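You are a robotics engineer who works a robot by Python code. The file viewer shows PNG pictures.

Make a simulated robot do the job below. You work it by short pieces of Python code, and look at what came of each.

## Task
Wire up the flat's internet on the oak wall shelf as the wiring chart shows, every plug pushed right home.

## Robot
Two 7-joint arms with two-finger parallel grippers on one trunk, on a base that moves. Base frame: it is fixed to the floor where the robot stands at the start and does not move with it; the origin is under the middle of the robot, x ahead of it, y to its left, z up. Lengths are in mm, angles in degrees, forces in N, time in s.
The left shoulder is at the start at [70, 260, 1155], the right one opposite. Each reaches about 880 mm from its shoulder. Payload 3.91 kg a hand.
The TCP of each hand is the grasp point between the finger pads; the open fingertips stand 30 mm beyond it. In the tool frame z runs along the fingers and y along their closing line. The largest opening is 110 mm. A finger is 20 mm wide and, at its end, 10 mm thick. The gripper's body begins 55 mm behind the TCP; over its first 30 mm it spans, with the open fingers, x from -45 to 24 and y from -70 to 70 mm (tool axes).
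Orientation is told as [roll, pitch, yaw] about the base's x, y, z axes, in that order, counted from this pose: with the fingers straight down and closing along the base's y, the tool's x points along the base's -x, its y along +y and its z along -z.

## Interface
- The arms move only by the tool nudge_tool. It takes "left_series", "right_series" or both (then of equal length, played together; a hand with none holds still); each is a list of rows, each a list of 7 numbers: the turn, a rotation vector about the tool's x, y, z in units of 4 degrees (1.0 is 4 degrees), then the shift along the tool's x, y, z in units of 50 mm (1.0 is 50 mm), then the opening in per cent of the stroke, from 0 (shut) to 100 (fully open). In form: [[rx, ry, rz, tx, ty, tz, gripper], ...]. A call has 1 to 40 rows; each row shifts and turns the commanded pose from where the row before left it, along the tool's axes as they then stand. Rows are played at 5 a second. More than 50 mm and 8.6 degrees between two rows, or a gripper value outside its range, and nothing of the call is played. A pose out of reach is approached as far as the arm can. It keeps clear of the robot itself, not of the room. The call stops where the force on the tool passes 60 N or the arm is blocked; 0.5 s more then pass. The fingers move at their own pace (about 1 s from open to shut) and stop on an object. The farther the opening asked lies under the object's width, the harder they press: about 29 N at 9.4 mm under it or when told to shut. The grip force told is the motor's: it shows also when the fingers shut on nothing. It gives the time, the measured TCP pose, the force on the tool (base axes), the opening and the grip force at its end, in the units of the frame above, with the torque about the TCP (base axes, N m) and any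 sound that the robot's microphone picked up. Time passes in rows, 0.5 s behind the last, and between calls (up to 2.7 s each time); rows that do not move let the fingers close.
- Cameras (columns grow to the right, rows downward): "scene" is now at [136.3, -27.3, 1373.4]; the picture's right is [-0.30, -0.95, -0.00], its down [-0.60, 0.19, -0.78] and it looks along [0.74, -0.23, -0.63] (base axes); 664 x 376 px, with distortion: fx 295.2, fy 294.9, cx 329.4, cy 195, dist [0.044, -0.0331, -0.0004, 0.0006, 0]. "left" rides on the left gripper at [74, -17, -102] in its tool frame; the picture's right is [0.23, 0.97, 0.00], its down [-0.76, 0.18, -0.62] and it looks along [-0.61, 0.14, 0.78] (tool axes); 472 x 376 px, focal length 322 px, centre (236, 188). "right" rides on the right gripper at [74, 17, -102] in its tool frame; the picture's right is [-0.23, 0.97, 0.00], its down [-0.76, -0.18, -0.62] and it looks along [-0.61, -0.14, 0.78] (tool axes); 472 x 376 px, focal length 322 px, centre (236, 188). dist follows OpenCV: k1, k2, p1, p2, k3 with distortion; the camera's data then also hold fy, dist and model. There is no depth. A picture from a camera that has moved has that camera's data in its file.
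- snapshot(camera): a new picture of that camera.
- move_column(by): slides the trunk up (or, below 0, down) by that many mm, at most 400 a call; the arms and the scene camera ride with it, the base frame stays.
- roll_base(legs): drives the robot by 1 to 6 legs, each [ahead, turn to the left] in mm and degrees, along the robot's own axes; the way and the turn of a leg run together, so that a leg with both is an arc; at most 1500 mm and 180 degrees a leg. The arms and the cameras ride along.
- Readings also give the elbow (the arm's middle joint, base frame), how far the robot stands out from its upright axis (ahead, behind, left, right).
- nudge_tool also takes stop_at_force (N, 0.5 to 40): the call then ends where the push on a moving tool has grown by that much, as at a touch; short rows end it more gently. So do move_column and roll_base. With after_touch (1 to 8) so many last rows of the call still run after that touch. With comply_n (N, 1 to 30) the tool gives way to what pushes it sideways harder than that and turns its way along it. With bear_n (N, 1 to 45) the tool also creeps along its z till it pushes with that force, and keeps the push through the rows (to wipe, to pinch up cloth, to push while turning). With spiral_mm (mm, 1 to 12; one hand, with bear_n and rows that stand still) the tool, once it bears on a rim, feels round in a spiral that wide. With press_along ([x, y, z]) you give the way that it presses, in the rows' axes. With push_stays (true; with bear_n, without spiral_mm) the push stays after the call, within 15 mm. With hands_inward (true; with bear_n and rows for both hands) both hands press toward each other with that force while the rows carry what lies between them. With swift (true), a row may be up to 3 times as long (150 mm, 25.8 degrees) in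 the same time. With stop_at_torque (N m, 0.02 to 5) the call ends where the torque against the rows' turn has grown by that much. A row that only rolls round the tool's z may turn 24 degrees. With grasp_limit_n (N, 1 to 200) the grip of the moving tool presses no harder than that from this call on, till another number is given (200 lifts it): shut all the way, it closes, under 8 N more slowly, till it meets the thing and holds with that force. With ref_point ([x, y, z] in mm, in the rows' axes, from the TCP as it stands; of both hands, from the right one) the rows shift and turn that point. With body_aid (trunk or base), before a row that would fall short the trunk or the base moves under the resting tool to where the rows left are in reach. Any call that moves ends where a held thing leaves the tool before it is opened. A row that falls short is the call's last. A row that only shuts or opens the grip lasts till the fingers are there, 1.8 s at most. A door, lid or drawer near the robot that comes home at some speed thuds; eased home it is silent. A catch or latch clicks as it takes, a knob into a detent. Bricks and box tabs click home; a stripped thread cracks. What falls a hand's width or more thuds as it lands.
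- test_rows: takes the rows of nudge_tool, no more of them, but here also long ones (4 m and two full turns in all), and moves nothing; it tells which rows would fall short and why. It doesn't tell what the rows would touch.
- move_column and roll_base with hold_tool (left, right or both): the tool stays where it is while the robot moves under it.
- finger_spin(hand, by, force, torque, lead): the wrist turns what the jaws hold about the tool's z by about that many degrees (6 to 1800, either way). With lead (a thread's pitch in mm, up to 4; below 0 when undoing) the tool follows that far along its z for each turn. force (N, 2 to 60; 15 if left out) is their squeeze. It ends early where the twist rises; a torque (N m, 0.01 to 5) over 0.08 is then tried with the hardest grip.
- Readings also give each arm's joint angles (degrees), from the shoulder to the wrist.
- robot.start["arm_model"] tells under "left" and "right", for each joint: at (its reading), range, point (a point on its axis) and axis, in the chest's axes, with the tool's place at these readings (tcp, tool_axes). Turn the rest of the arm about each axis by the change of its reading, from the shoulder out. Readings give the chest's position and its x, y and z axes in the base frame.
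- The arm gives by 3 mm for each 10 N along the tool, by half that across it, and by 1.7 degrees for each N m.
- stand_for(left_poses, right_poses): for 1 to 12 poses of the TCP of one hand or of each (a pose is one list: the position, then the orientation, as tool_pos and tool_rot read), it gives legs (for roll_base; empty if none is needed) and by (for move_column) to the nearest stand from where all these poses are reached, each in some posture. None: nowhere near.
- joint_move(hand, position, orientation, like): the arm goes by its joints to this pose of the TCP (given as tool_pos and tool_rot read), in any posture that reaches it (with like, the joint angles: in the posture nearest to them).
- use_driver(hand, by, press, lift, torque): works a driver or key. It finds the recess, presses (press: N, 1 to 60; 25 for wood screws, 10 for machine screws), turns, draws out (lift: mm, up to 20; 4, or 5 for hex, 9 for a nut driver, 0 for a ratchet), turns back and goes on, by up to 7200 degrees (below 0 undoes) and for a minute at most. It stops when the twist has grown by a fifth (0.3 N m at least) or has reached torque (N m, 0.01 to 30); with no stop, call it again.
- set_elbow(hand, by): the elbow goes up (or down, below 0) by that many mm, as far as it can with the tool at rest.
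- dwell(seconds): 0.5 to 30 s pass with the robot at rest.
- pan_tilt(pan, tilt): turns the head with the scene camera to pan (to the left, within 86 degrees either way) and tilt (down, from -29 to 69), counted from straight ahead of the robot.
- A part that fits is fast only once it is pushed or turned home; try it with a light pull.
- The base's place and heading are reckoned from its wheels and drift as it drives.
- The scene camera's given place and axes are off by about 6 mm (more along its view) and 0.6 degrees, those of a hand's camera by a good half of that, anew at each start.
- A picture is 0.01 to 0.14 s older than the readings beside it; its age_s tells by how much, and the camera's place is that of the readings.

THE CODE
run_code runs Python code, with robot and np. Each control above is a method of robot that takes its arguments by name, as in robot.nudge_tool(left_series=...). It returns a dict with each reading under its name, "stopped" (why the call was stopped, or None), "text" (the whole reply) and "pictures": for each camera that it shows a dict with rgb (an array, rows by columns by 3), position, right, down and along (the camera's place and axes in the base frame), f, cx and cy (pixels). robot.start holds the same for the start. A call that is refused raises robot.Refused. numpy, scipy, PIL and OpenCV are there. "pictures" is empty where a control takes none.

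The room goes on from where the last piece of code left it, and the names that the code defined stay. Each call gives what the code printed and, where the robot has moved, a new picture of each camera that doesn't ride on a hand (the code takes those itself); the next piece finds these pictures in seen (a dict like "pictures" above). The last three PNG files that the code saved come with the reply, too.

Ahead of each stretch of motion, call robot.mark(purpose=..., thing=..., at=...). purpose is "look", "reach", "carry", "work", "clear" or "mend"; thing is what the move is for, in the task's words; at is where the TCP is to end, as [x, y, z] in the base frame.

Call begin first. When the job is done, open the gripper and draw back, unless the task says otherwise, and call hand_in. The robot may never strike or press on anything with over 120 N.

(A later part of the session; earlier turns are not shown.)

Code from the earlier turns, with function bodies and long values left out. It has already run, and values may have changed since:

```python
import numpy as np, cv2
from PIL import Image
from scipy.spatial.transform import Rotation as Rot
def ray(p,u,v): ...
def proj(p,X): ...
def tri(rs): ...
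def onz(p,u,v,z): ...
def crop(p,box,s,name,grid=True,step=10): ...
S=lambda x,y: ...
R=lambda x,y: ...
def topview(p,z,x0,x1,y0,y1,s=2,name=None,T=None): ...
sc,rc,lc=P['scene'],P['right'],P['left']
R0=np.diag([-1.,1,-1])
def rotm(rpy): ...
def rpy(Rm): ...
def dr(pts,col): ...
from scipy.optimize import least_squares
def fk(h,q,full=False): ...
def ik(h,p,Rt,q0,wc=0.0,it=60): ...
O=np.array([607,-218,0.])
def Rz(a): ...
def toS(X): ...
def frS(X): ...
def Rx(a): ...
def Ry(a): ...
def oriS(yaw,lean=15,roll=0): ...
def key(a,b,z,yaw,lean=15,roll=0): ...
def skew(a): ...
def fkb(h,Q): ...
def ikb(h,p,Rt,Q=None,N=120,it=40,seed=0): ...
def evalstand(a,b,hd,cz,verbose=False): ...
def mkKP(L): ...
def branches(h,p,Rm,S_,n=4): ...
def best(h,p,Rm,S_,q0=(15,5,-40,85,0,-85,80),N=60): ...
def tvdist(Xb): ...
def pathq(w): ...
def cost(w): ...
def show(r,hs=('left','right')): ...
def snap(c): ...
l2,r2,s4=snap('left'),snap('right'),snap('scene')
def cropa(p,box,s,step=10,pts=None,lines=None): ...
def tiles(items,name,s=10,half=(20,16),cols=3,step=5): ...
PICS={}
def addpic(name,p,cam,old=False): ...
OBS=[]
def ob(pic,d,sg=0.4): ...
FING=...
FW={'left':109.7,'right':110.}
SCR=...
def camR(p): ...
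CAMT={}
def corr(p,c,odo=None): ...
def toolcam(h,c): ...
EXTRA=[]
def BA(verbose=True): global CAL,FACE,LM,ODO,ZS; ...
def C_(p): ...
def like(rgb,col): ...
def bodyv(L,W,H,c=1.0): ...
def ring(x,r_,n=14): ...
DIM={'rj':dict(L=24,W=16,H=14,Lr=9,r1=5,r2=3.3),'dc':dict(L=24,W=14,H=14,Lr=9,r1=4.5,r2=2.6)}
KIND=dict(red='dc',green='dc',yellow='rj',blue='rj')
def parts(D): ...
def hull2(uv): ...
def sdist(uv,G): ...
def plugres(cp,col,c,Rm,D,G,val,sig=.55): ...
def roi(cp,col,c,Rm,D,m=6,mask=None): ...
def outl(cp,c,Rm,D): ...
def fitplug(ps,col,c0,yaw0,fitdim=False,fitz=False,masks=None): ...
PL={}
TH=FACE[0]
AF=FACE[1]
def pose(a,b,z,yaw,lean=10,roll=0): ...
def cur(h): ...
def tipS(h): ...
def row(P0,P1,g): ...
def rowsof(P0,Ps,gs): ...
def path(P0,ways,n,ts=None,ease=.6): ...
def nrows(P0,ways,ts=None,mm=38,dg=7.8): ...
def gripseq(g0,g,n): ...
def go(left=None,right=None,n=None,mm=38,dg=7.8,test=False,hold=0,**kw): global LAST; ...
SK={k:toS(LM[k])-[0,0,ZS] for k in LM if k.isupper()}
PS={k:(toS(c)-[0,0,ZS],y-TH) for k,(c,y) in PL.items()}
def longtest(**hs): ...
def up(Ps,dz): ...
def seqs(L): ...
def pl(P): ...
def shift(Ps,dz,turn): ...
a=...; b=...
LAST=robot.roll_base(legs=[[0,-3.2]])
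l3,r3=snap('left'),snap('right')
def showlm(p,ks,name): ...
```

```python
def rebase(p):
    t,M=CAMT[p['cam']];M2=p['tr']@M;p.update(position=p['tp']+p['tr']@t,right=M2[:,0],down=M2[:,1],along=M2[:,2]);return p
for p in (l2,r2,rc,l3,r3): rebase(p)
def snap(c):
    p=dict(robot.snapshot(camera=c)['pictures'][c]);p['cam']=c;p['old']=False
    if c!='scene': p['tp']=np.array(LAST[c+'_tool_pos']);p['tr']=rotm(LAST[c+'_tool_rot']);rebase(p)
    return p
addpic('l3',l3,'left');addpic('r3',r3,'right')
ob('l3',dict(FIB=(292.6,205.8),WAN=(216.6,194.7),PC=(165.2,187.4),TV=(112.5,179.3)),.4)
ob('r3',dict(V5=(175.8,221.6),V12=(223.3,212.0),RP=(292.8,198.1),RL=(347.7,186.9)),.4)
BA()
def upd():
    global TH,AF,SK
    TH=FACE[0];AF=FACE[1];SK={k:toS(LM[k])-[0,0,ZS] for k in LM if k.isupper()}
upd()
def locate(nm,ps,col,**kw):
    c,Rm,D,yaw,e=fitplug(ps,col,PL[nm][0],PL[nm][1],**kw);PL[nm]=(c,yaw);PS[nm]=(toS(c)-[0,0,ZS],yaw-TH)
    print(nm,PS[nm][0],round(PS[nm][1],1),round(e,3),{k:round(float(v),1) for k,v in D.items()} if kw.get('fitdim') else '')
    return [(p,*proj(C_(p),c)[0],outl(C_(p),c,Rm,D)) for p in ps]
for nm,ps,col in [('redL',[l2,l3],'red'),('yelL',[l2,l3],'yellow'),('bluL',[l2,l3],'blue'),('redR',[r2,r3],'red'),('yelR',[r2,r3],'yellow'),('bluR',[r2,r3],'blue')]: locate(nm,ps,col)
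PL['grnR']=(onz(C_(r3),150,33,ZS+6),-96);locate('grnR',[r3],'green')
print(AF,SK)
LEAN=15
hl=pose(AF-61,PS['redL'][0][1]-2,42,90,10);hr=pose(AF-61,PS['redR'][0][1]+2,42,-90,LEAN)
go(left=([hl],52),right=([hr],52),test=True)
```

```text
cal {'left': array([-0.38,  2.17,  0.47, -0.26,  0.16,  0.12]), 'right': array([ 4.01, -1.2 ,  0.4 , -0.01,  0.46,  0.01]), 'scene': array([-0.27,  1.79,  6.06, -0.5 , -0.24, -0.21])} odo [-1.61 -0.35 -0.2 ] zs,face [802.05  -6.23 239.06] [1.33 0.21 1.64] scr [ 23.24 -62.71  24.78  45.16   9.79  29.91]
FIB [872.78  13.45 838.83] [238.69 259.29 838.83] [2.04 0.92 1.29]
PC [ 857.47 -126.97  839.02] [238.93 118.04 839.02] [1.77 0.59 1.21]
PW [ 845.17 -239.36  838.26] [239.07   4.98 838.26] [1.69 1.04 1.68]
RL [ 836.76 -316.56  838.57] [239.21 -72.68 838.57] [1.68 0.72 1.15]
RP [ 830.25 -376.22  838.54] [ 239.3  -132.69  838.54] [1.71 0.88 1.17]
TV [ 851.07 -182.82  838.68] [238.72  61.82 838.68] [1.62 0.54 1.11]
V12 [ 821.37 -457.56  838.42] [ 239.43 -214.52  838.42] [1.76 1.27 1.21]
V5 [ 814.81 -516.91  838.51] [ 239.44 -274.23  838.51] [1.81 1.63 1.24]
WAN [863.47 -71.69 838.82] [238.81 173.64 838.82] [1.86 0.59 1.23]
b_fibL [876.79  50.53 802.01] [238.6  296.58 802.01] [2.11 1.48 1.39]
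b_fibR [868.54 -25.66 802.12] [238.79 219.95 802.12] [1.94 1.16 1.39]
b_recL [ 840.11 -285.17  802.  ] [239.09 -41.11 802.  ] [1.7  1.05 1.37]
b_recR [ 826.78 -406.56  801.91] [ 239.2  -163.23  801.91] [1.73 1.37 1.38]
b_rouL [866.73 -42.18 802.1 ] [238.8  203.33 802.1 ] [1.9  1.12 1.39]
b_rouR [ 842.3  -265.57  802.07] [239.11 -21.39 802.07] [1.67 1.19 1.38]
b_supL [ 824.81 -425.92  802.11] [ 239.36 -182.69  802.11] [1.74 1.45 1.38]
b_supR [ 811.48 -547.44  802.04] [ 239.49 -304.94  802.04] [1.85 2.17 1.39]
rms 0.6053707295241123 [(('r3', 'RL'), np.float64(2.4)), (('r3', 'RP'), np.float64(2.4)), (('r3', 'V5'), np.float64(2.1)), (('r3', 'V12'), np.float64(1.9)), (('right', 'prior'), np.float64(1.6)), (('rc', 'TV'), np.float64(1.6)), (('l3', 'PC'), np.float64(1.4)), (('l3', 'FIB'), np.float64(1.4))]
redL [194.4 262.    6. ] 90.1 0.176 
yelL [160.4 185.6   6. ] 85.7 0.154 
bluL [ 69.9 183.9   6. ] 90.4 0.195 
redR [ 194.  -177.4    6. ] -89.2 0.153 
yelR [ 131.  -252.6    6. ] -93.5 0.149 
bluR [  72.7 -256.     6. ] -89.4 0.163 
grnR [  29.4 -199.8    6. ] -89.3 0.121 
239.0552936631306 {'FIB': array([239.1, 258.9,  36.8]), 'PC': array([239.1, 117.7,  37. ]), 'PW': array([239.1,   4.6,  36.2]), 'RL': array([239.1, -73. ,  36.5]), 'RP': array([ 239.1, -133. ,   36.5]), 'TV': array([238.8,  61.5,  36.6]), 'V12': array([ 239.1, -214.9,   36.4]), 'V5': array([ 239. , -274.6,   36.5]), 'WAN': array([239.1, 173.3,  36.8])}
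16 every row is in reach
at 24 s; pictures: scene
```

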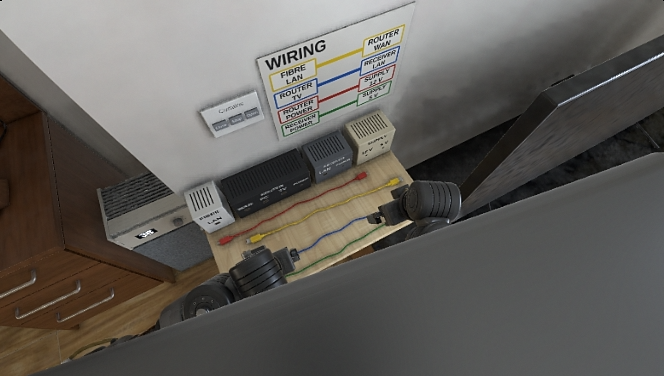

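```python
robot.mark(purpose="reach",thing="red cable's plugs",at=hl[0].round().tolist())
go(left=([hl],52),right=([hr],52))
l4,r4=snap('left'),snap('right')
its=[]
for p,nm in ((l4,'redL'),(r4,'redR')):
    c,y=PL[nm];its.append((p,*proj(C_(p),c)[0],outl(C_(p),c,Rz(y),DIM['dc'])))
tiles(its,'a.png',s=7,half=(50,50),cols=2)
def both(a,b,name='b.png'): Image.fromarray(np.hstack([cropa(a,(0,0,472,290),2,40),cropa(b,(0,0,472,290),2,40)])).save(name)
both(l4,r4)
```

```text
t 27.9 stopped None
  left [811.8, 13.6, 873.4] [-0.2, -10.1, 83.8] F [0.2, 0.9, -0.4] w 52.1 0.1 q [11, 7, -40, 90, 27, -103, 110]
  right [765.7, -404.9, 872.9] [-0.3, -14.9, -96.4] F [0.1, -0.1, 0.2] w 52.1 0.1 q [16, 11, -34, 83, 36, -98, 77]
  > left joints allow a turn about the tool's z of: [120.0, -90.0]
  > right joints allow a turn about the tool's z of: [130.0, -340.0]
  > stops so far: 1
  tip left [178.5 257.7  41.8] err [ 0.1 -2.3 -0.2]
  tip right [ 177.9 -176.3   41.9] err [-0.1 -0.9 -0.1]
at 28 s; pictures: scene, a.png, b.png
```

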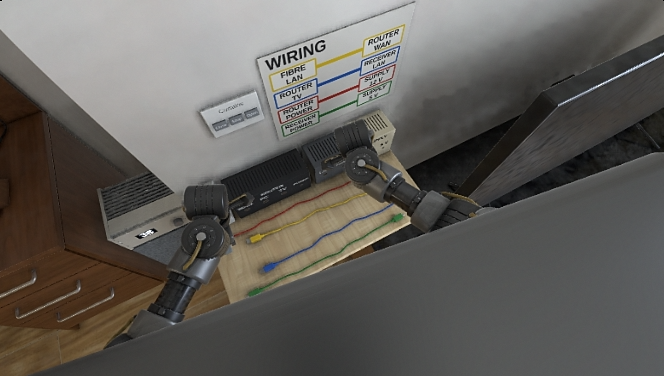

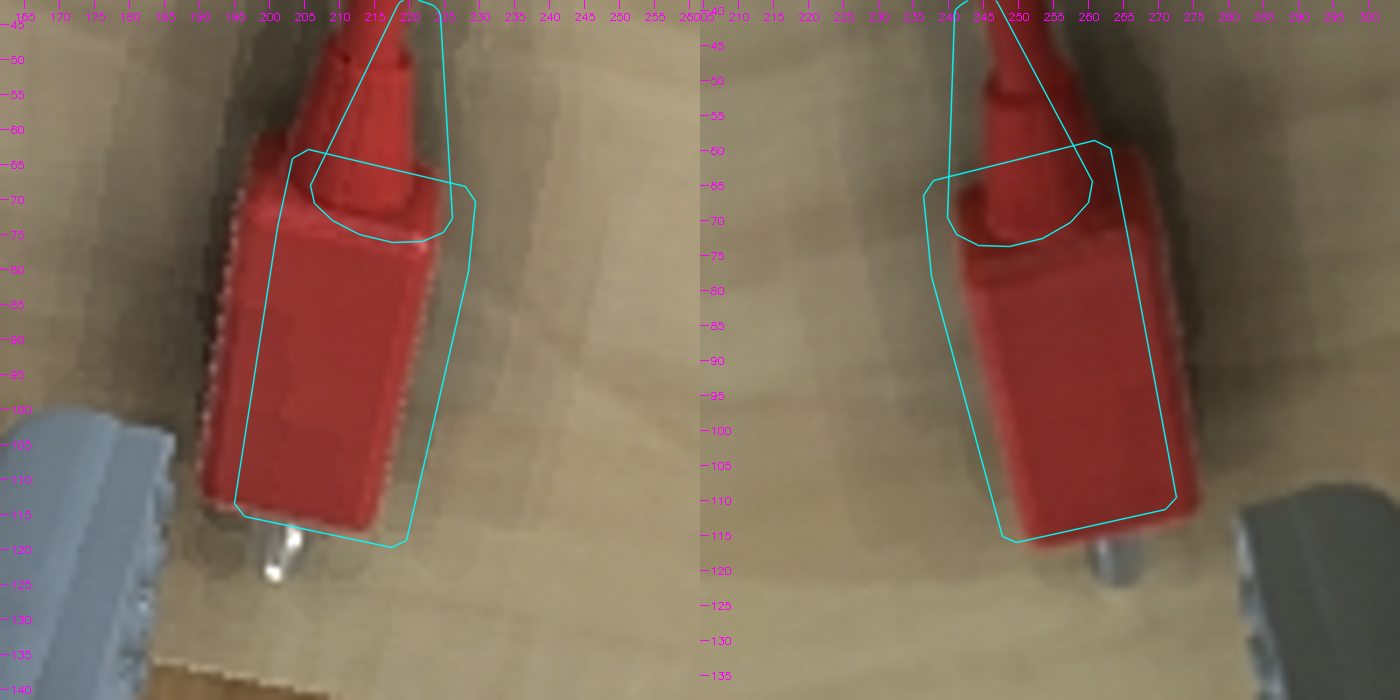

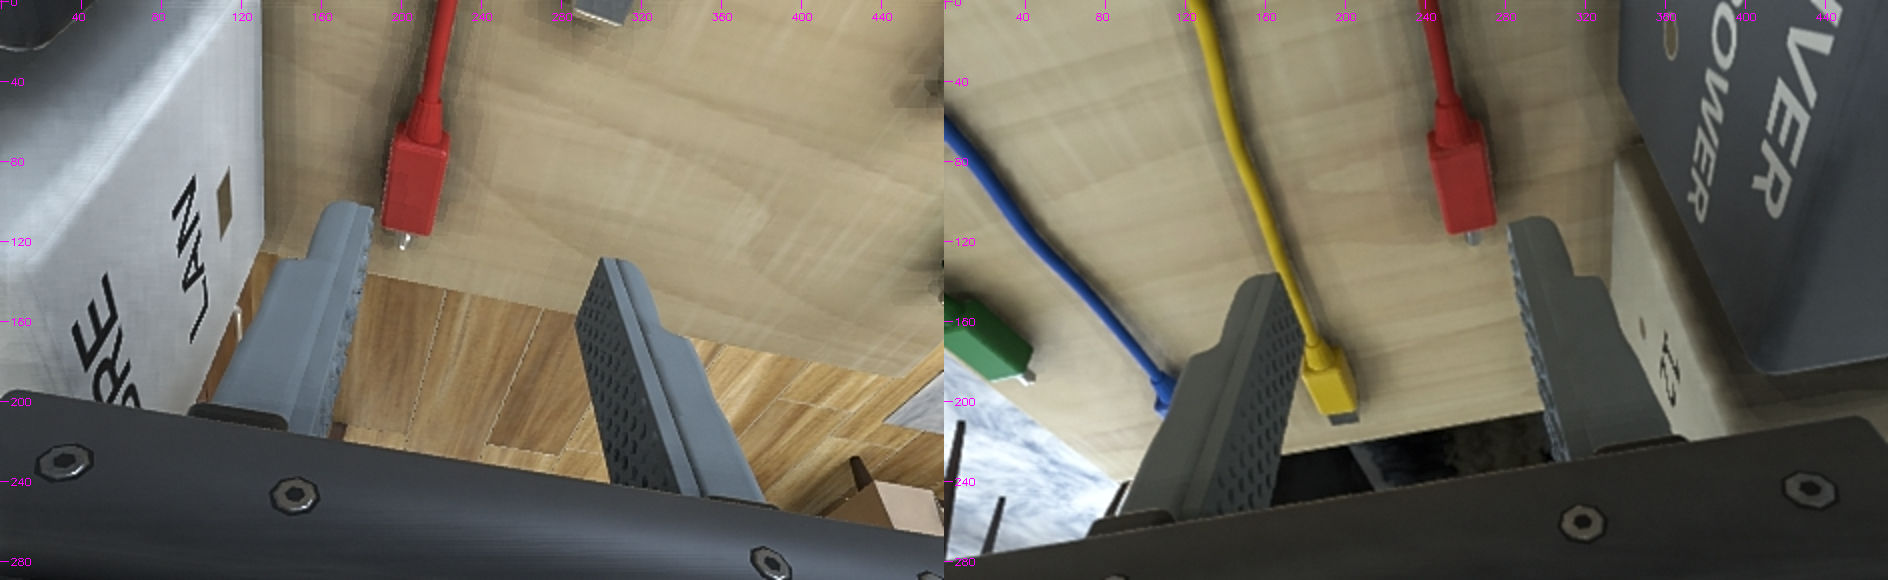

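```python
for h,p in (('left',l4),('right',r4)): print(h,robot.snapshot(camera=h)['pictures'][h]['position']-p['position'])
addpic('l4',l4,'left');addpic('r4',r4,'right')
def plugob(nm,pics,col,sg=.6):
    for k in pics:
        p=PICS[k];c,Rm,D,yaw,e=fitplug([p],col,*PL[nm]);uv=proj(C_(p),c)[0];OBS.append((k,'p_'+nm,uv[0],uv[1],sg));print(nm,k,toS(c),round(yaw-TH,1),round(e,3))
plugob('redL',['l2','l3','l4'],'red');plugob('redR',['r2','r3','r4'],'red')
EXTRA[:]=[lambda L,zs,nv,af:[(L[n][2]-zs-6)/.4 for n in L if n.startswith('p_')]]
tiles(showlm(l4,['FIB'],0)+showlm(r4,['RP','V12'],0),'a.png',s=9,half=(22,26),cols=3)
```

```text
left [-2.   0.1  0.2]
right [ 1.  -0.4 -0.2]
redL l2 [195.3 262.5 808. ] 90.1 0.154
redL l3 [193.6 261.6 808. ] 90.1 0.151
redL l4 [197.2 260.9 808. ] 90.0 0.145
redR r2 [ 194.2 -176.8  808. ] -89.1 0.14
redR r3 [ 193.8 -178.4  808. ] -89.4 0.142
redR r4 [ 196.  -178.3  808. ] -90.3 0.135
at 28 s; pictures: a.png
```

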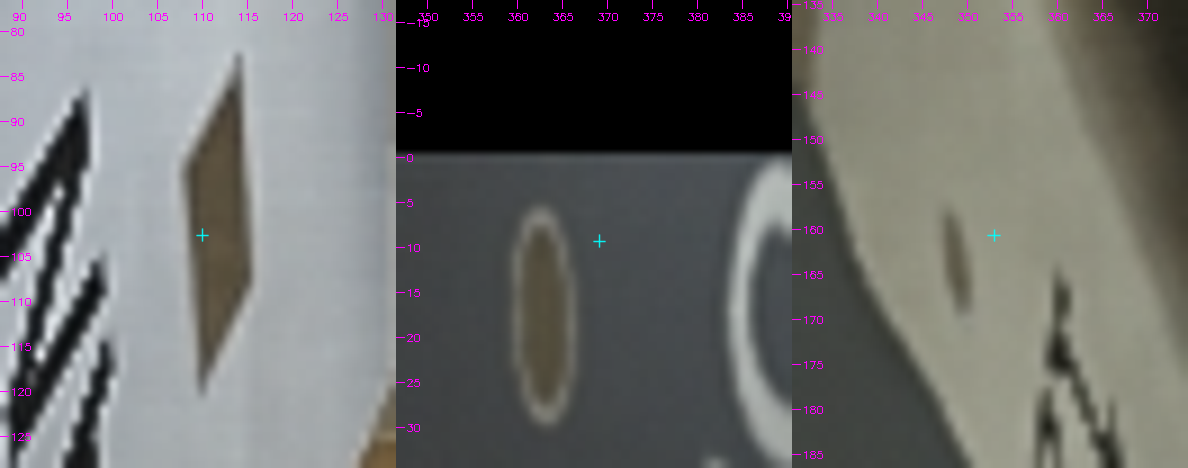

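```python
ob('l4',dict(FIB=(112,101.7)),.5);ob('r4',dict(RP=(362.8,17.5),V12=(348.8,163.5)),.5)
def BA(verbose=True):
    global CAL,LM,ZS,FACE,ODO
    names=sorted({o[1] for o in OBS});X0={};pk=[k for k,p in PICS.items() if p['cam']!='scene' and any(o[0]==k for o in OBS)]
    for n in names:
        rs_=[ray(PICS[o[0]],o[2],o[3]) for o in OBS if o[1]==n]
        o_,d_=rs_[0];X0[n]=LM[n] if n in LM else (tri(rs_)[0] if len(rs_)>1 else o_+d_*(815-o_[2])/d_[2])
    nl=3*len(names)
    x0=np.r_[CAL['left'],CAL['right'],CAL['scene'],ODO,[ZS,*FACE],[23.2,-62.7,24.8,45.2],[10,30],np.concatenate([X0[n] for n in names]),np.zeros(6*len(pk))]
    byp={k:[o for o in OBS if o[0]==k] for k in PICS}
    def res(x,split=False):
        C=dict(left=x[:6],right=x[6:12],scene=x[12:18]);odo=x[18:21];zs,th,af=x[21:24];xs,zz,y1,y2=x[24:28];hw,zt=x[28:30]
        L=dict(zip(names,x[30:30+nl].reshape(-1,3)));NZ=dict(zip(pk,x[30+nl:].reshape(-1,6)));out=[];lab=[]
        for k,p in PICS.items():
            if not byp[k]: continue
            q=corr(p,C[p['cam']],odo)
            if k in NZ:
                z=NZ[k];Z=Rot.from_rotvec(np.radians(z[3:])).as_matrix()
                q.update(position=p['tp']+Z@(q['position']-p['tp'])+z[:3],right=Z@q['right'],down=Z@q['down'],along=Z@q['along'])
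                out+=list(z/[.4,.4,.4,.1,.1,.1]);lab+=[(k,'pose')]*6
            uv=proj(q,np.array([L[o[1]] for o in byp[k]]))
            for o,w_ in zip(byp[k],uv): out+=[(w_[0]-o[2])/o[4],(w_[1]-o[3])/o[4]];lab+=[o[:2]]*2
        for h in ('left','right'):
            tc=toolcam(h,C[h])
            out+=list(((proj(tc,np.array([[sx*hw,sy*FW[h]/2,zt] for (sx,sy),uv in FING[h]]))-[uv for _,uv in FING[h]])/.7).ravel());lab+=[(h,'fing')]*8
            out+=list(((proj(tc,np.array([[xs,np.sign(k)*(y1 if abs(k)==1 else y2),zz] for k,uv in SCR[h]]))-[uv for _,uv in SCR[h]])/.7).ravel());lab+=[(h,'scr')]*6
            out+=list(C[h]/[2.5,2.5,3,.35,.35,.35]);lab+=[(h,'prior')]*6
        out+=list(C['scene']/[4,4,7,.5,.5,.5])+list(odo/[5,5,.5])+[(hw-10)/.4,(zt-30)/.4,(xs-24)/1.5];lab+=[('x','prior')]*12
        nv=np.array([np.cos(np.radians(th)),np.sin(np.radians(th)),0])
        zsock=np.mean([L[n][2] for n in names if n.isupper()])
        for n in names:
            if n.startswith('b_') or n.isupper(): out.append(((L[n]-O)@nv-af)/(.4 if n.isupper() else 2));lab.append((n,'face'))
            if n.isupper(): out.append((L[n][2]-zsock)/.3);lab.append((n,'zsock'))
            if n.startswith('b_') or n.startswith('s_'): out.append((L[n][2]-zs)/1.5);lab.append((n,'z'))
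        for f in EXTRA: e=f(L,zs,nv,af);out+=list(e);lab+=[('extra','')]*len(e)
        return (np.array(out),lab) if split else np.array(out)
    o=least_squares(res,x0,loss='soft_l1',f_scale=2,x_scale='jac',max_nfev=15);x=o.x
    CAL=dict(left=x[:6],right=x[6:12],scene=x[12:18]);ODO=x[18:21];ZS=x[21];FACE=x[22:24];LM=dict(zip(names,x[30:30+nl].reshape(-1,3)))
    sd=np.sqrt(np.diag(np.linalg.pinv(o.jac.T@o.jac)));upd()
    if verbose:
        with np.printoptions(precision=2):
            print('cal',CAL,'odo',ODO,'zs,face',x[21:24],sd[21:24],'scr',x[24:30])
            for i,n in enumerate(names):
                if not n.startswith('b_'): print(n,toS(LM[n]),sd[30+3*i:33+3*i])
        r_,lab=res(x,True);print('rms',np.sqrt((r_**2).mean()),[(lab[i],round(float(r_[i]),1)) for i in np.argsort(-np.abs(r_))[:8]])
BA()
locate('redL',[l4],'red',fitdim=True);locate('redR',[r4],'red',fitdim=True)
print(tipS('left'),tipS('right'))
```

```text
cal {'left': array([ 0.16,  2.33,  0.08, -0.24, -0.08,  0.2 ]), 'right': array([ 3.76, -1.06, -0.01,  0.01,  0.51,  0.08]), 'scene': array([-0.07,  1.66,  7.41, -0.48, -0.24, -0.19])} odo [-2.33 -0.35 -0.25] zs,face [800.99  -6.39 237.58] [0.88 0.1  0.49] scr [ 23.86 -63.46  24.54  44.78   9.82  29.78]
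FIB [237.43 258.09 839.62] [0.6 0.6 0.8]
PC [237.66 117.13 839.67] [0.64 0.53 0.81]
PW [237.57   4.55 839.6 ] [0.62 0.94 0.84]
RL [237.61 -73.07 839.62] [0.6  0.52 0.81]
RP [ 237.38 -133.1   839.76] [0.53 0.54 0.81]
TV [237.63  60.98 839.52] [0.6  0.54 0.82]
V12 [ 237.53 -214.17  839.54] [0.53 0.7  0.78]
V5 [ 237.57 -273.65  839.61] [0.7  0.88 0.81]
WAN [237.55 172.65 839.58] [0.68 0.52 0.81]
p_redL [196.51 262.31 806.72] [0.54 0.59 0.88]
p_redR [ 196.58 -177.77  806.81] [0.51 0.61 0.86]
rms 0.434096905788055 [(('r4', 'pose'), 1.7), (('right', 'prior'), 1.5), (('right', 'prior'), 1.5), (('left', 'fing'), 1.4), (('r2', 'pose'), -1.2), (('rc', 'RP'), -1.1), (('x', 'prior'), 1.1), (('left', 'fing'), 1.0)]
redL [196.6 262.    6.4] 90.0 0.082 {'L': 26.1, 'W': 14.1, 'H': 12.9, 'Lr': 18.2, 'r1': 5.1, 'r2': 1.4}
redR [ 196.5 -178.5    6.2] -90.2 0.073 {'L': 26.6, 'W': 14.0, 'H': 12.5, 'Lr': 18.1, 'r1': 5.1, 'r2': 1.3}
[177.8 258.2  42.9] [ 178.4 -175.8   42.9]
at 28 s; pictures: none, as the robot has not moved
```

```python
DIM['dc'].update(L=26.3,W=14,H=12.4);DIM['rj'].update(L=26.3,W=14,H=12.4)
gl=pose(178.6,262.2-1.5,3.0,90,15);gr=pose(178.6,-178.2+1.5,3.0,-90,15)
go(left=([gl],56),right=([gr],54.5),n=6,stop_at_force=8)
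l5,r5=snap('left'),snap('right');both(l5,r5)
```

```text
t 29.9 stopped None
  left [812.2, 14.1, 833.5] [0.3, -15.1, 83.6] F [0.4, -0.7, -0.3] w 56.0 0.1 q [13, 6, -44, 80, 27, -98, 112]
  right [764.9, -405.1, 835.0] [0.1, -15.1, -95.9] F [0.5, 0.4, 4.3] w 54.4 0.0 q [15, 8, -30, 75, 34, -89, 75]
  > left joints allow a turn about the tool's z of: [360.0, -110.0]
  > right joints allow a turn about the tool's z of: [120.0, -360.0]
  > stops so far: 1
  tip left [177.9 261.3   3.6] err [-0.4  0.6  0.5]
  tip right [ 177.9 -176.2    5.1] err [-0.8  0.7  2. ]
at 30 s; pictures: scene, b.png
```

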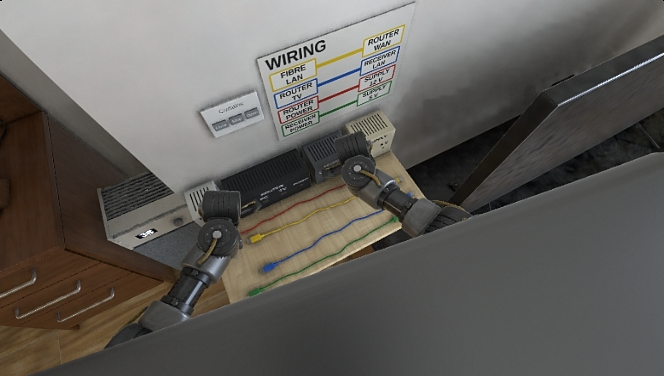

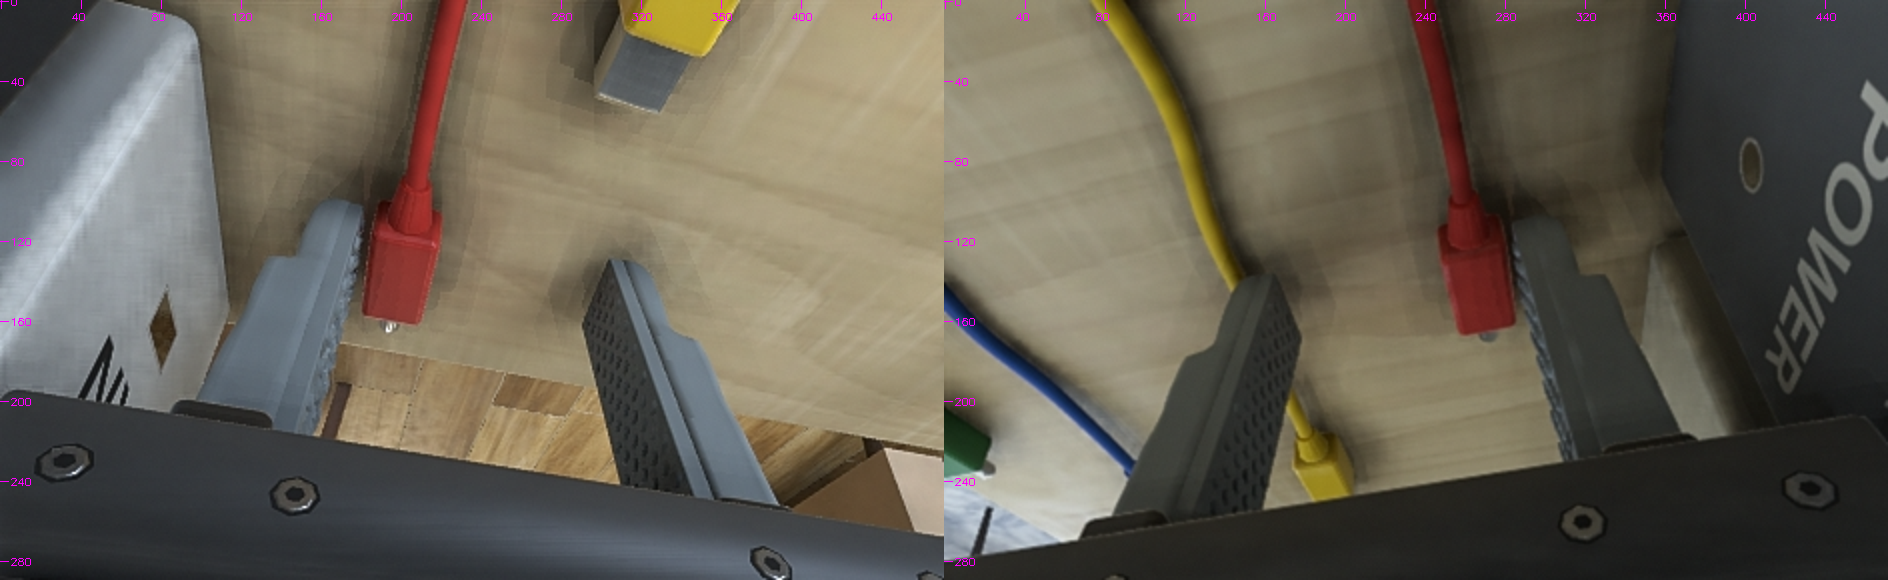

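```python
for uv in [(130,100),(140,124),(148,140),(178,205)]: print(toS(onz(C_(r5),*uv,ZS+2.2)))
its=locate('redL',[l5],'red')+locate('redR',[r5],'red')
tiles(its+[(r5,155,145)],'a.png',s=6,half=(42,50),cols=3,step=10)
```

```text
[ 143.7 -145.   803.2]
[ 141.9 -158.   803.2]
[ 141.2 -168.1  803.2]
[ 135.7 -223.7  803.2]
redL [196.4 261.9   6.2] 89.7 0.16 
redR [ 195.8 -177.7    6.2] -90.1 0.15
at 30 s; pictures: a.png
```

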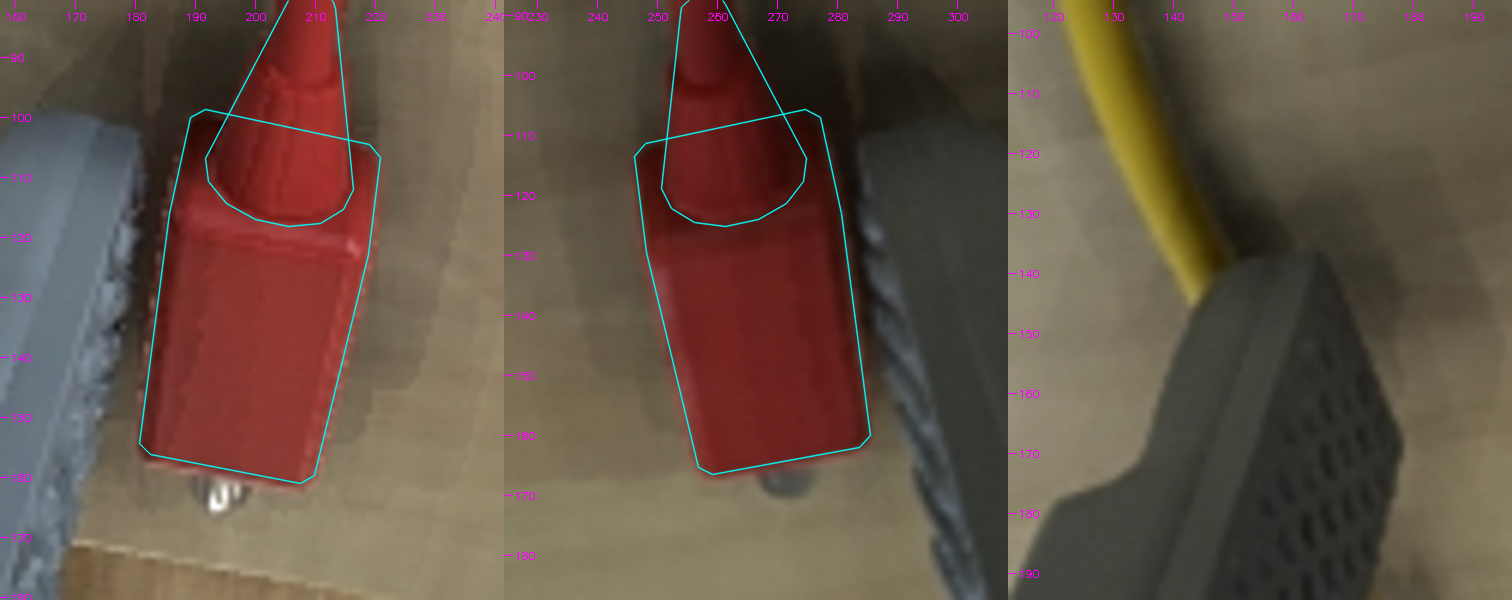

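```python
def grip(left=None,right=None,**kw):
    global LAST
    args={h+'_series':[[0,0,0,0,0,0,g/110*100] for g in gs] for h,gs in (('left',left),('right',right)) if gs is not None}
    LAST=robot.nudge_tool(**args,**kw);show(LAST,[k[:-7] for k in args])
    for k in args: print('  tip',k[:-7],tipS(k[:-7]))
grip(left=[44,32,20,0,0],right=[44,32,20,0,0])
l6,r6=snap('left'),snap('right');both(l6,r6)
tiles([(l6,236,140),(r6,226,145)],'a.png',s=7,half=(50,55),cols=2,step=10)
```

```text
t 32.0 stopped None
  left [812.5, 13.8, 833.9] [0.3, -15.1, 83.6] F [0.1, 1.3, 0.0] w 13.3 29.4 q [13, 6, -44, 80, 27, -98, 112]
  right [766.2, -404.2, 832.3] [-0.1, -15.1, -95.9] F [-0.6, 0.0, 0.7] w 13.6 28.9 q [15, 7, -30, 75, 34, -89, 75]
  > left joints allow a turn about the tool's z of: [360.0, -110.0]
  > right joints allow a turn about the tool's z of: [120.0, -360.0]
  > stops so far: 1
  tip left [178.3 261.    4. ]
  tip right [ 178.9 -175.1    2.4]
at 32 s; pictures: scene, b.png, a.png
```

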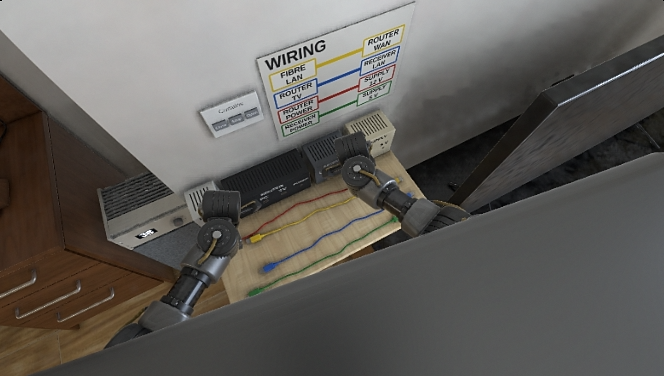

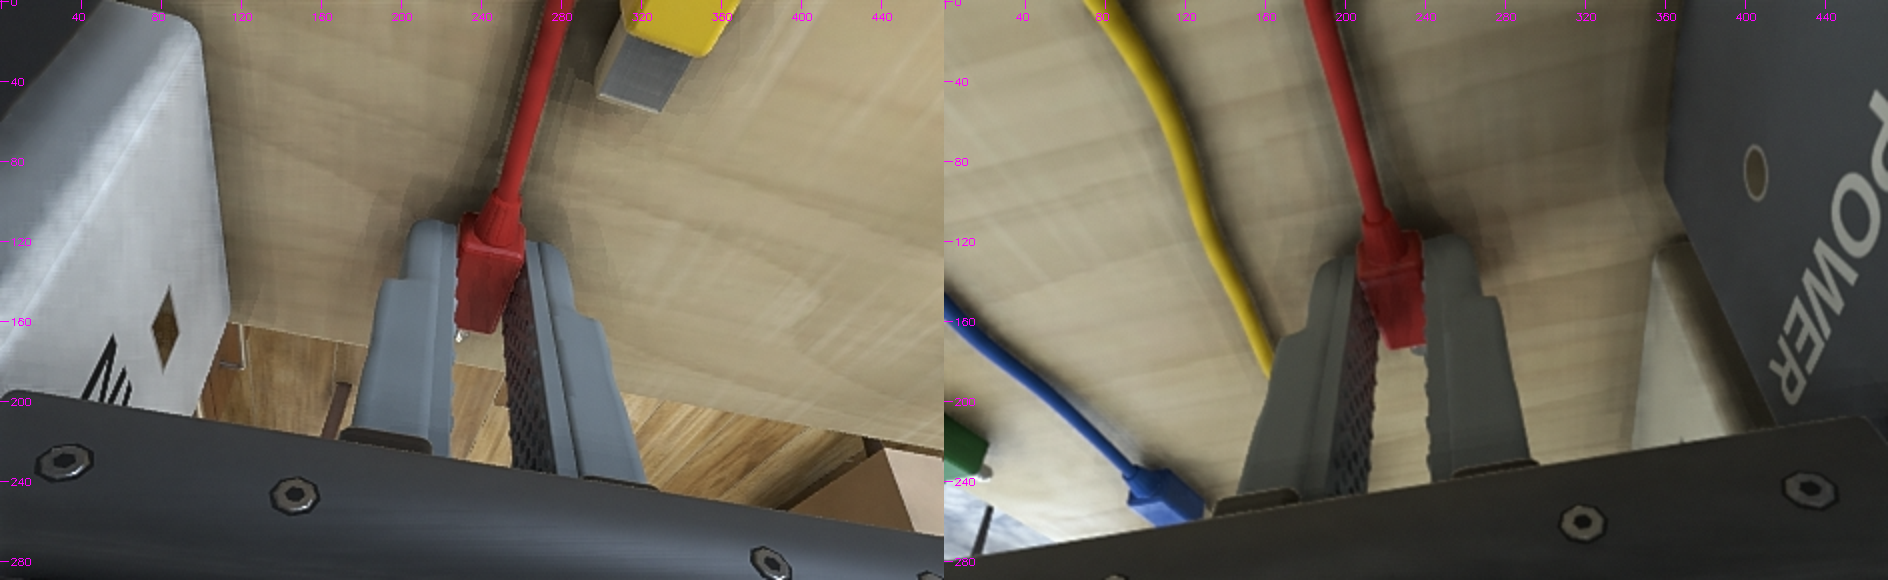

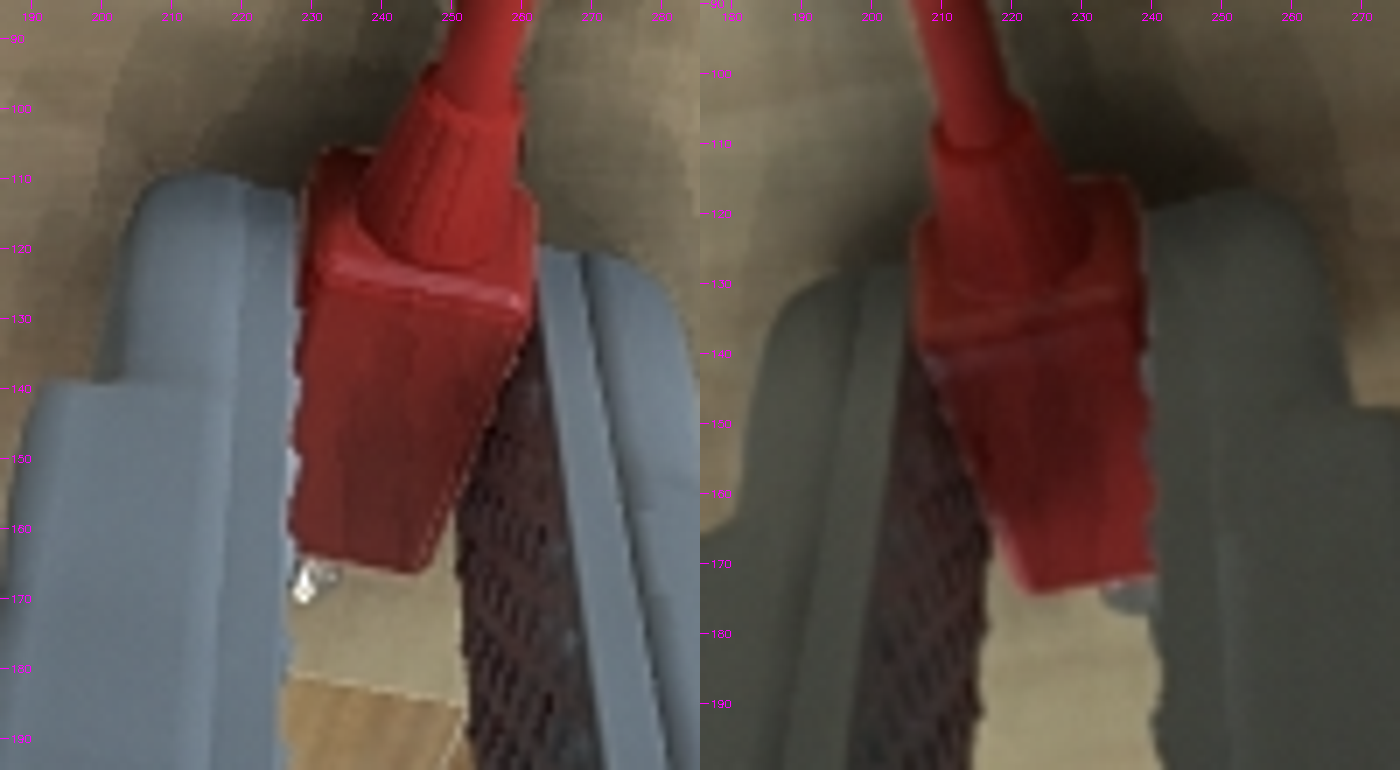

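```python
INH={}
def inhand(h,c,yaw):
    p,Rm=cur(h);ct=Rm.T@(c-p);ct[1]=0
    ax=Rm.T@Rz(yaw)[:,0];lean=np.degrees(np.arctan2(ax[2],-ax[0]));INH[h]=[ct,lean];print(h,'in hand',ct,round(lean,1))
inhand('left',frS([178.4,262.1,ZS+6.2]),90+TH);inhand('right',frS([178.6,-177.9,ZS+6.2]),-90+TH)
def plugpose(h,a,b,z,yaw=0,pitch=0):
    "TCP pose that puts the held plug's centre at shelf coords, level"
    ct,lean=INH[h];Rm=Rz(TH)@oriS(yaw,lean+pitch);return frS([a,b,ZS+z])-Rm@ct,Rm
def plugS(h):
    p,Rm=cur(h);return toS(p+Rm@INH[h][0])-[0,0,ZS]
zk=SK['PW'][2];print(zk)
wl=[plugpose('left',170,240,42,80),plugpose('left',165,125,85,28),plugpose('left',185,15,52,3),plugpose('left',202,SK['PW'][1],zk)]
wr=[plugpose('right',170,-174,42,-80),plugpose('right',165,-190,85,-30),plugpose('right',185,-211,52,-3),plugpose('right',202,SK['V12'][1],zk)]
ts=[0,.2,.56,.88,1]
go(left=(wl,0,ts),right=(wr,0,ts),n=24,test=True)
```

```text
left in hand [-1.6  0.  28.1] 15.1
right in hand [-3.7  0.  27. ] 15.1
38.61232775335634
24 every row is in reach
at 32 s; pictures: scene
```

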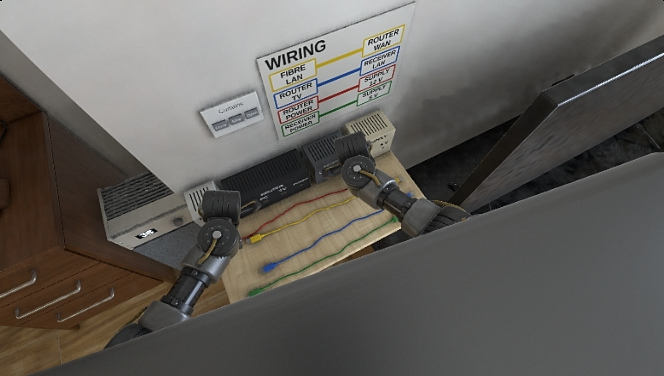

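```python
robot.mark(purpose="carry",thing="red cable to ROUTER POWER and SUPPLY 12 V",at=wl[-1][0].round().tolist())
go(left=(wl,0,ts),right=(wr,0,ts),n=24,hold=1)
print(plugS('left'),plugS('right'))
l7,r7=snap('left'),snap('right');both(l7,r7)
def cross(uv,s=1.): return [uv+[[-s,0],[s,0]],uv+[[0,-s],[0,s]]]
def heldov(p,h,col,sock=None):
    cp=C_(p);ct,lean=INH[h];c=p['tp']+p['tr']@ct;Rm=p['tr']@Ry(lean)@R0
    L=outl(cp,c,Rm,DIM[KIND[col]])[:1]
    if sock: L+=cross(proj(cp,LM[sock])[0])
    return L
tiles([(l7,236,160,heldov(l7,'left','red','PW')),(r7,226,165,heldov(r7,'right','red','V12'))],'a.png',s=7,half=(50,65),cols=2,step=10)
```

```text
Traceback (most recent call last):
  File "code37", line 3, in <module>
    go(left=(wl,0,ts),right=(wr,0,ts),n=24,hold=1)
    ~~^^^^^^^^^^^^^^^^^^^^^^^^^^^^^^^^^^^^^^^^^^^^
  File "code24", line 51, in go
    LAST=robot.nudge_tool(**args,**kw);show(LAST,list(spec))
Refused: row 10 steps farther than a row can; nothing moved
at 32 s; pictures: scene
```

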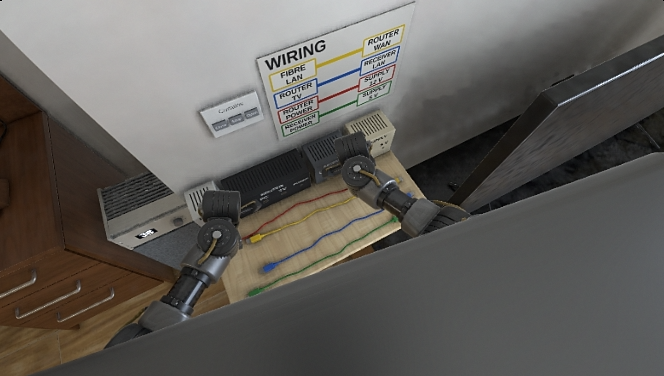

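```python
go(left=(wl,0,ts),right=(wr,0,ts),hold=1,dg=8.2)
print(plugS('left'),plugS('right'))
l7,r7=snap('left'),snap('right');both(l7,r7)
def cross(uv,s=1.): return [uv+[[-s,0],[s,0]],uv+[[0,-s],[0,s]]]
def heldov(p,h,col,sock=None):
    cp=C_(p);ct,lean=INH[h];c=p['tp']+p['tr']@ct;Rm=p['tr']@Ry(lean)@R0
    L=outl(cp,c,Rm,DIM[KIND[col]])[:1]
    if sock: L+=cross(proj(cp,LM[sock])[0])
    return L
tiles([(l7,236,160,heldov(l7,'left','red','PW')),(r7,226,165,heldov(r7,'right','red','V12'))],'a.png',s=7,half=(50,65),cols=2,step=10)
```

```text
t 38.7 stopped None
  left [799.2, -235.3, 867.3] [-0.1, -15.2, -6.2] F [0.3, -0.3, 0.4] w 13.3 28.9 q [29, -11, -57, 60, -24, -77, 89]
  right [772.3, -452.5, 865.7] [0.2, -15.2, -6.9] F [0.5, 0.1, 0.5] w 13.6 28.6 q [7, -2, 14, 88, -10, -80, -12]
  > left joints allow a turn about the tool's z of: [250.0, 0.0]
  > right joints allow a turn about the tool's z of: [90.0, -310.0]
  > stops so far: 1
  tip left [200.8   4.2  37.4] err [-0.2 -0.3  1. ]
  tip right [ 198.2 -214.6   35.8] err [-1.1 -0.4  1. ]
[201.8   4.2  39.6] [ 201.  -214.6   39.6]
at 39 s; pictures: scene, b.png, a.png
```

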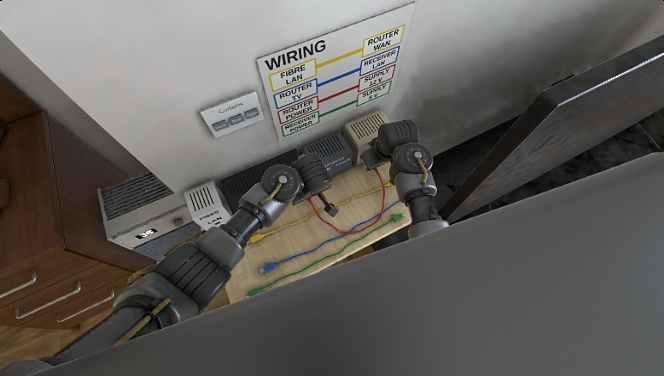

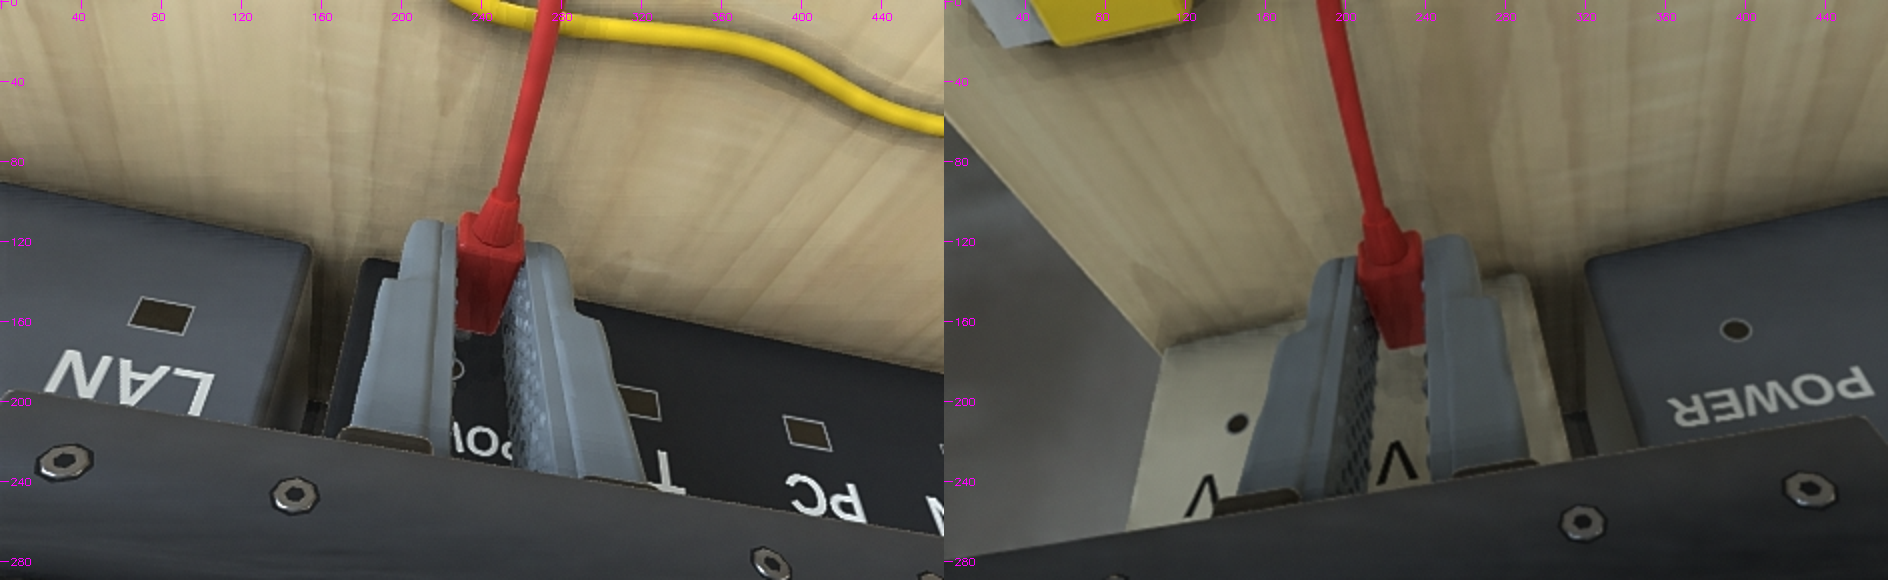

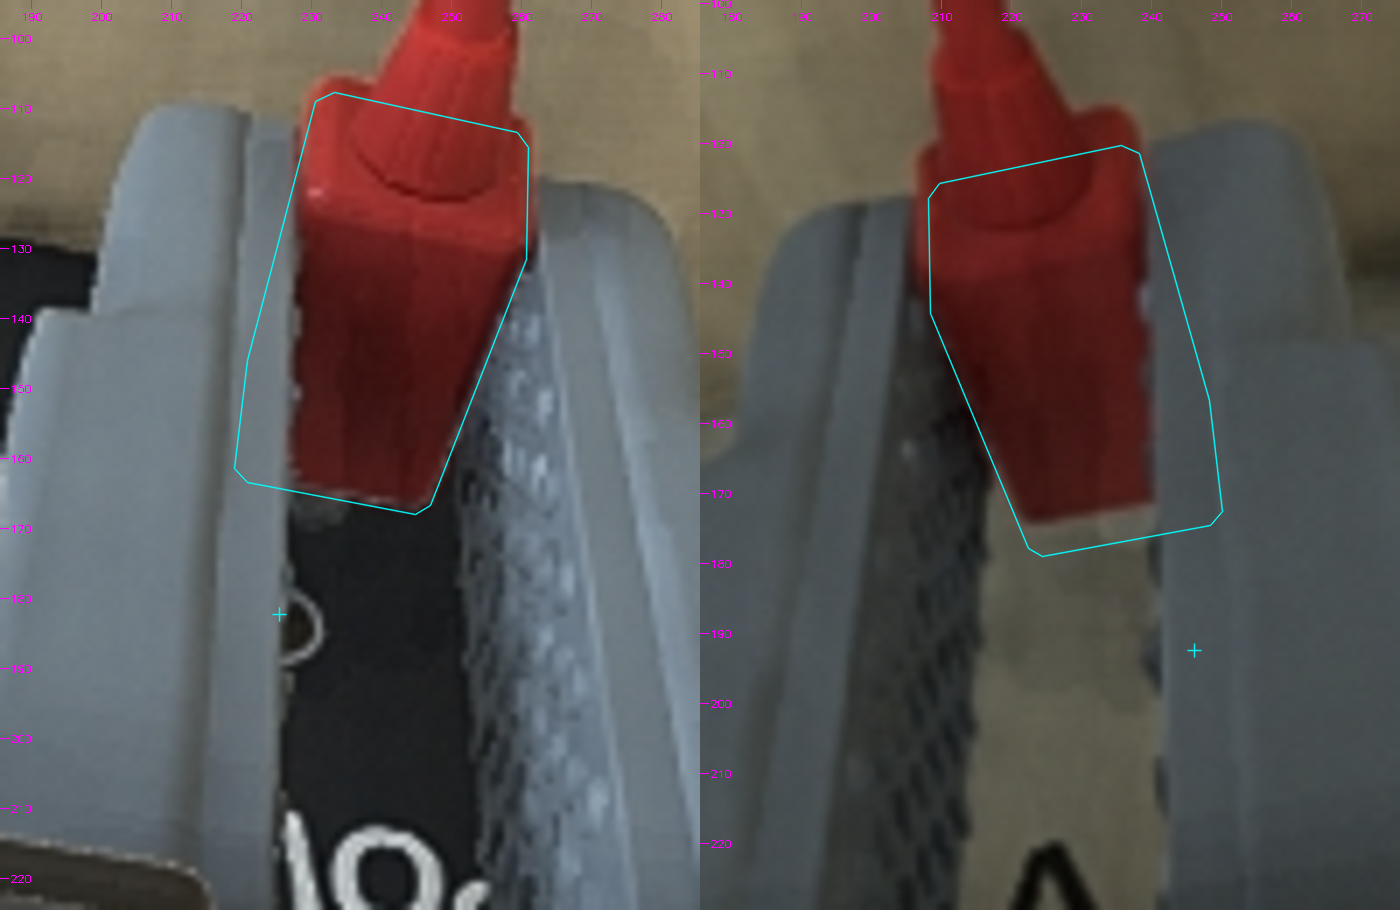

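```python
def facemap(p,k,half=12,s=14):
    "picture rectified on the sockets' face around socket k; returns image"
    cp=C_(p);b0,z0=SK[k][1:]
    bs=b0+half-(np.arange(2*half*s)+.5)/s;zs=z0+half-(np.arange(2*half*s)+.5)/s
    B,Z=np.meshgrid(bs,zs);X=frS(np.c_[np.full(B.size,AF),B.ravel(),ZS+Z.ravel()])
    uv=proj(cp,X).reshape(B.shape+(2,)).astype(np.float32)
    return cv2.remap(p['rgb'],uv[...,0],uv[...,1],cv2.INTER_CUBIC)
def faces(items,name,half=12,s=14,cols=4):
    ims=[]
    for p,k in items:
        a=facemap(p,k,half,s);a=np.clip((a/255.)**.6*255,0,255).astype(np.uint8).copy();c=half*s
        for i in range(-half+1,half): 
            cv2.line(a,(c+i*s,c-(5 if i%5 else 10)),(c+i*s,c+(5 if i%5 else 10)),(0,255,255),1);cv2.line(a,(c-(5 if i%5 else 10),c+i*s),(c+(5 if i%5 else 10),c+i*s),(0,255,255),1)
        cv2.putText(a,k,(5,15),0,.5,(255,0,255),1);ims.append(a)
    while len(ims)%cols: ims.append(ims[0]*0)
    Image.fromarray(np.vstack([np.hstack(ims[i:i+cols]) for i in range(0,len(ims),cols)])).save(name)
faces([(l7,'RL'),(l7,'PW'),(l7,'TV'),(l7,'PC'),(r7,'V5'),(r7,'RP'),(r5,'RP'),(l5,'FIB')],'a.png')
```

```text
at 39 s; pictures: a.png
```

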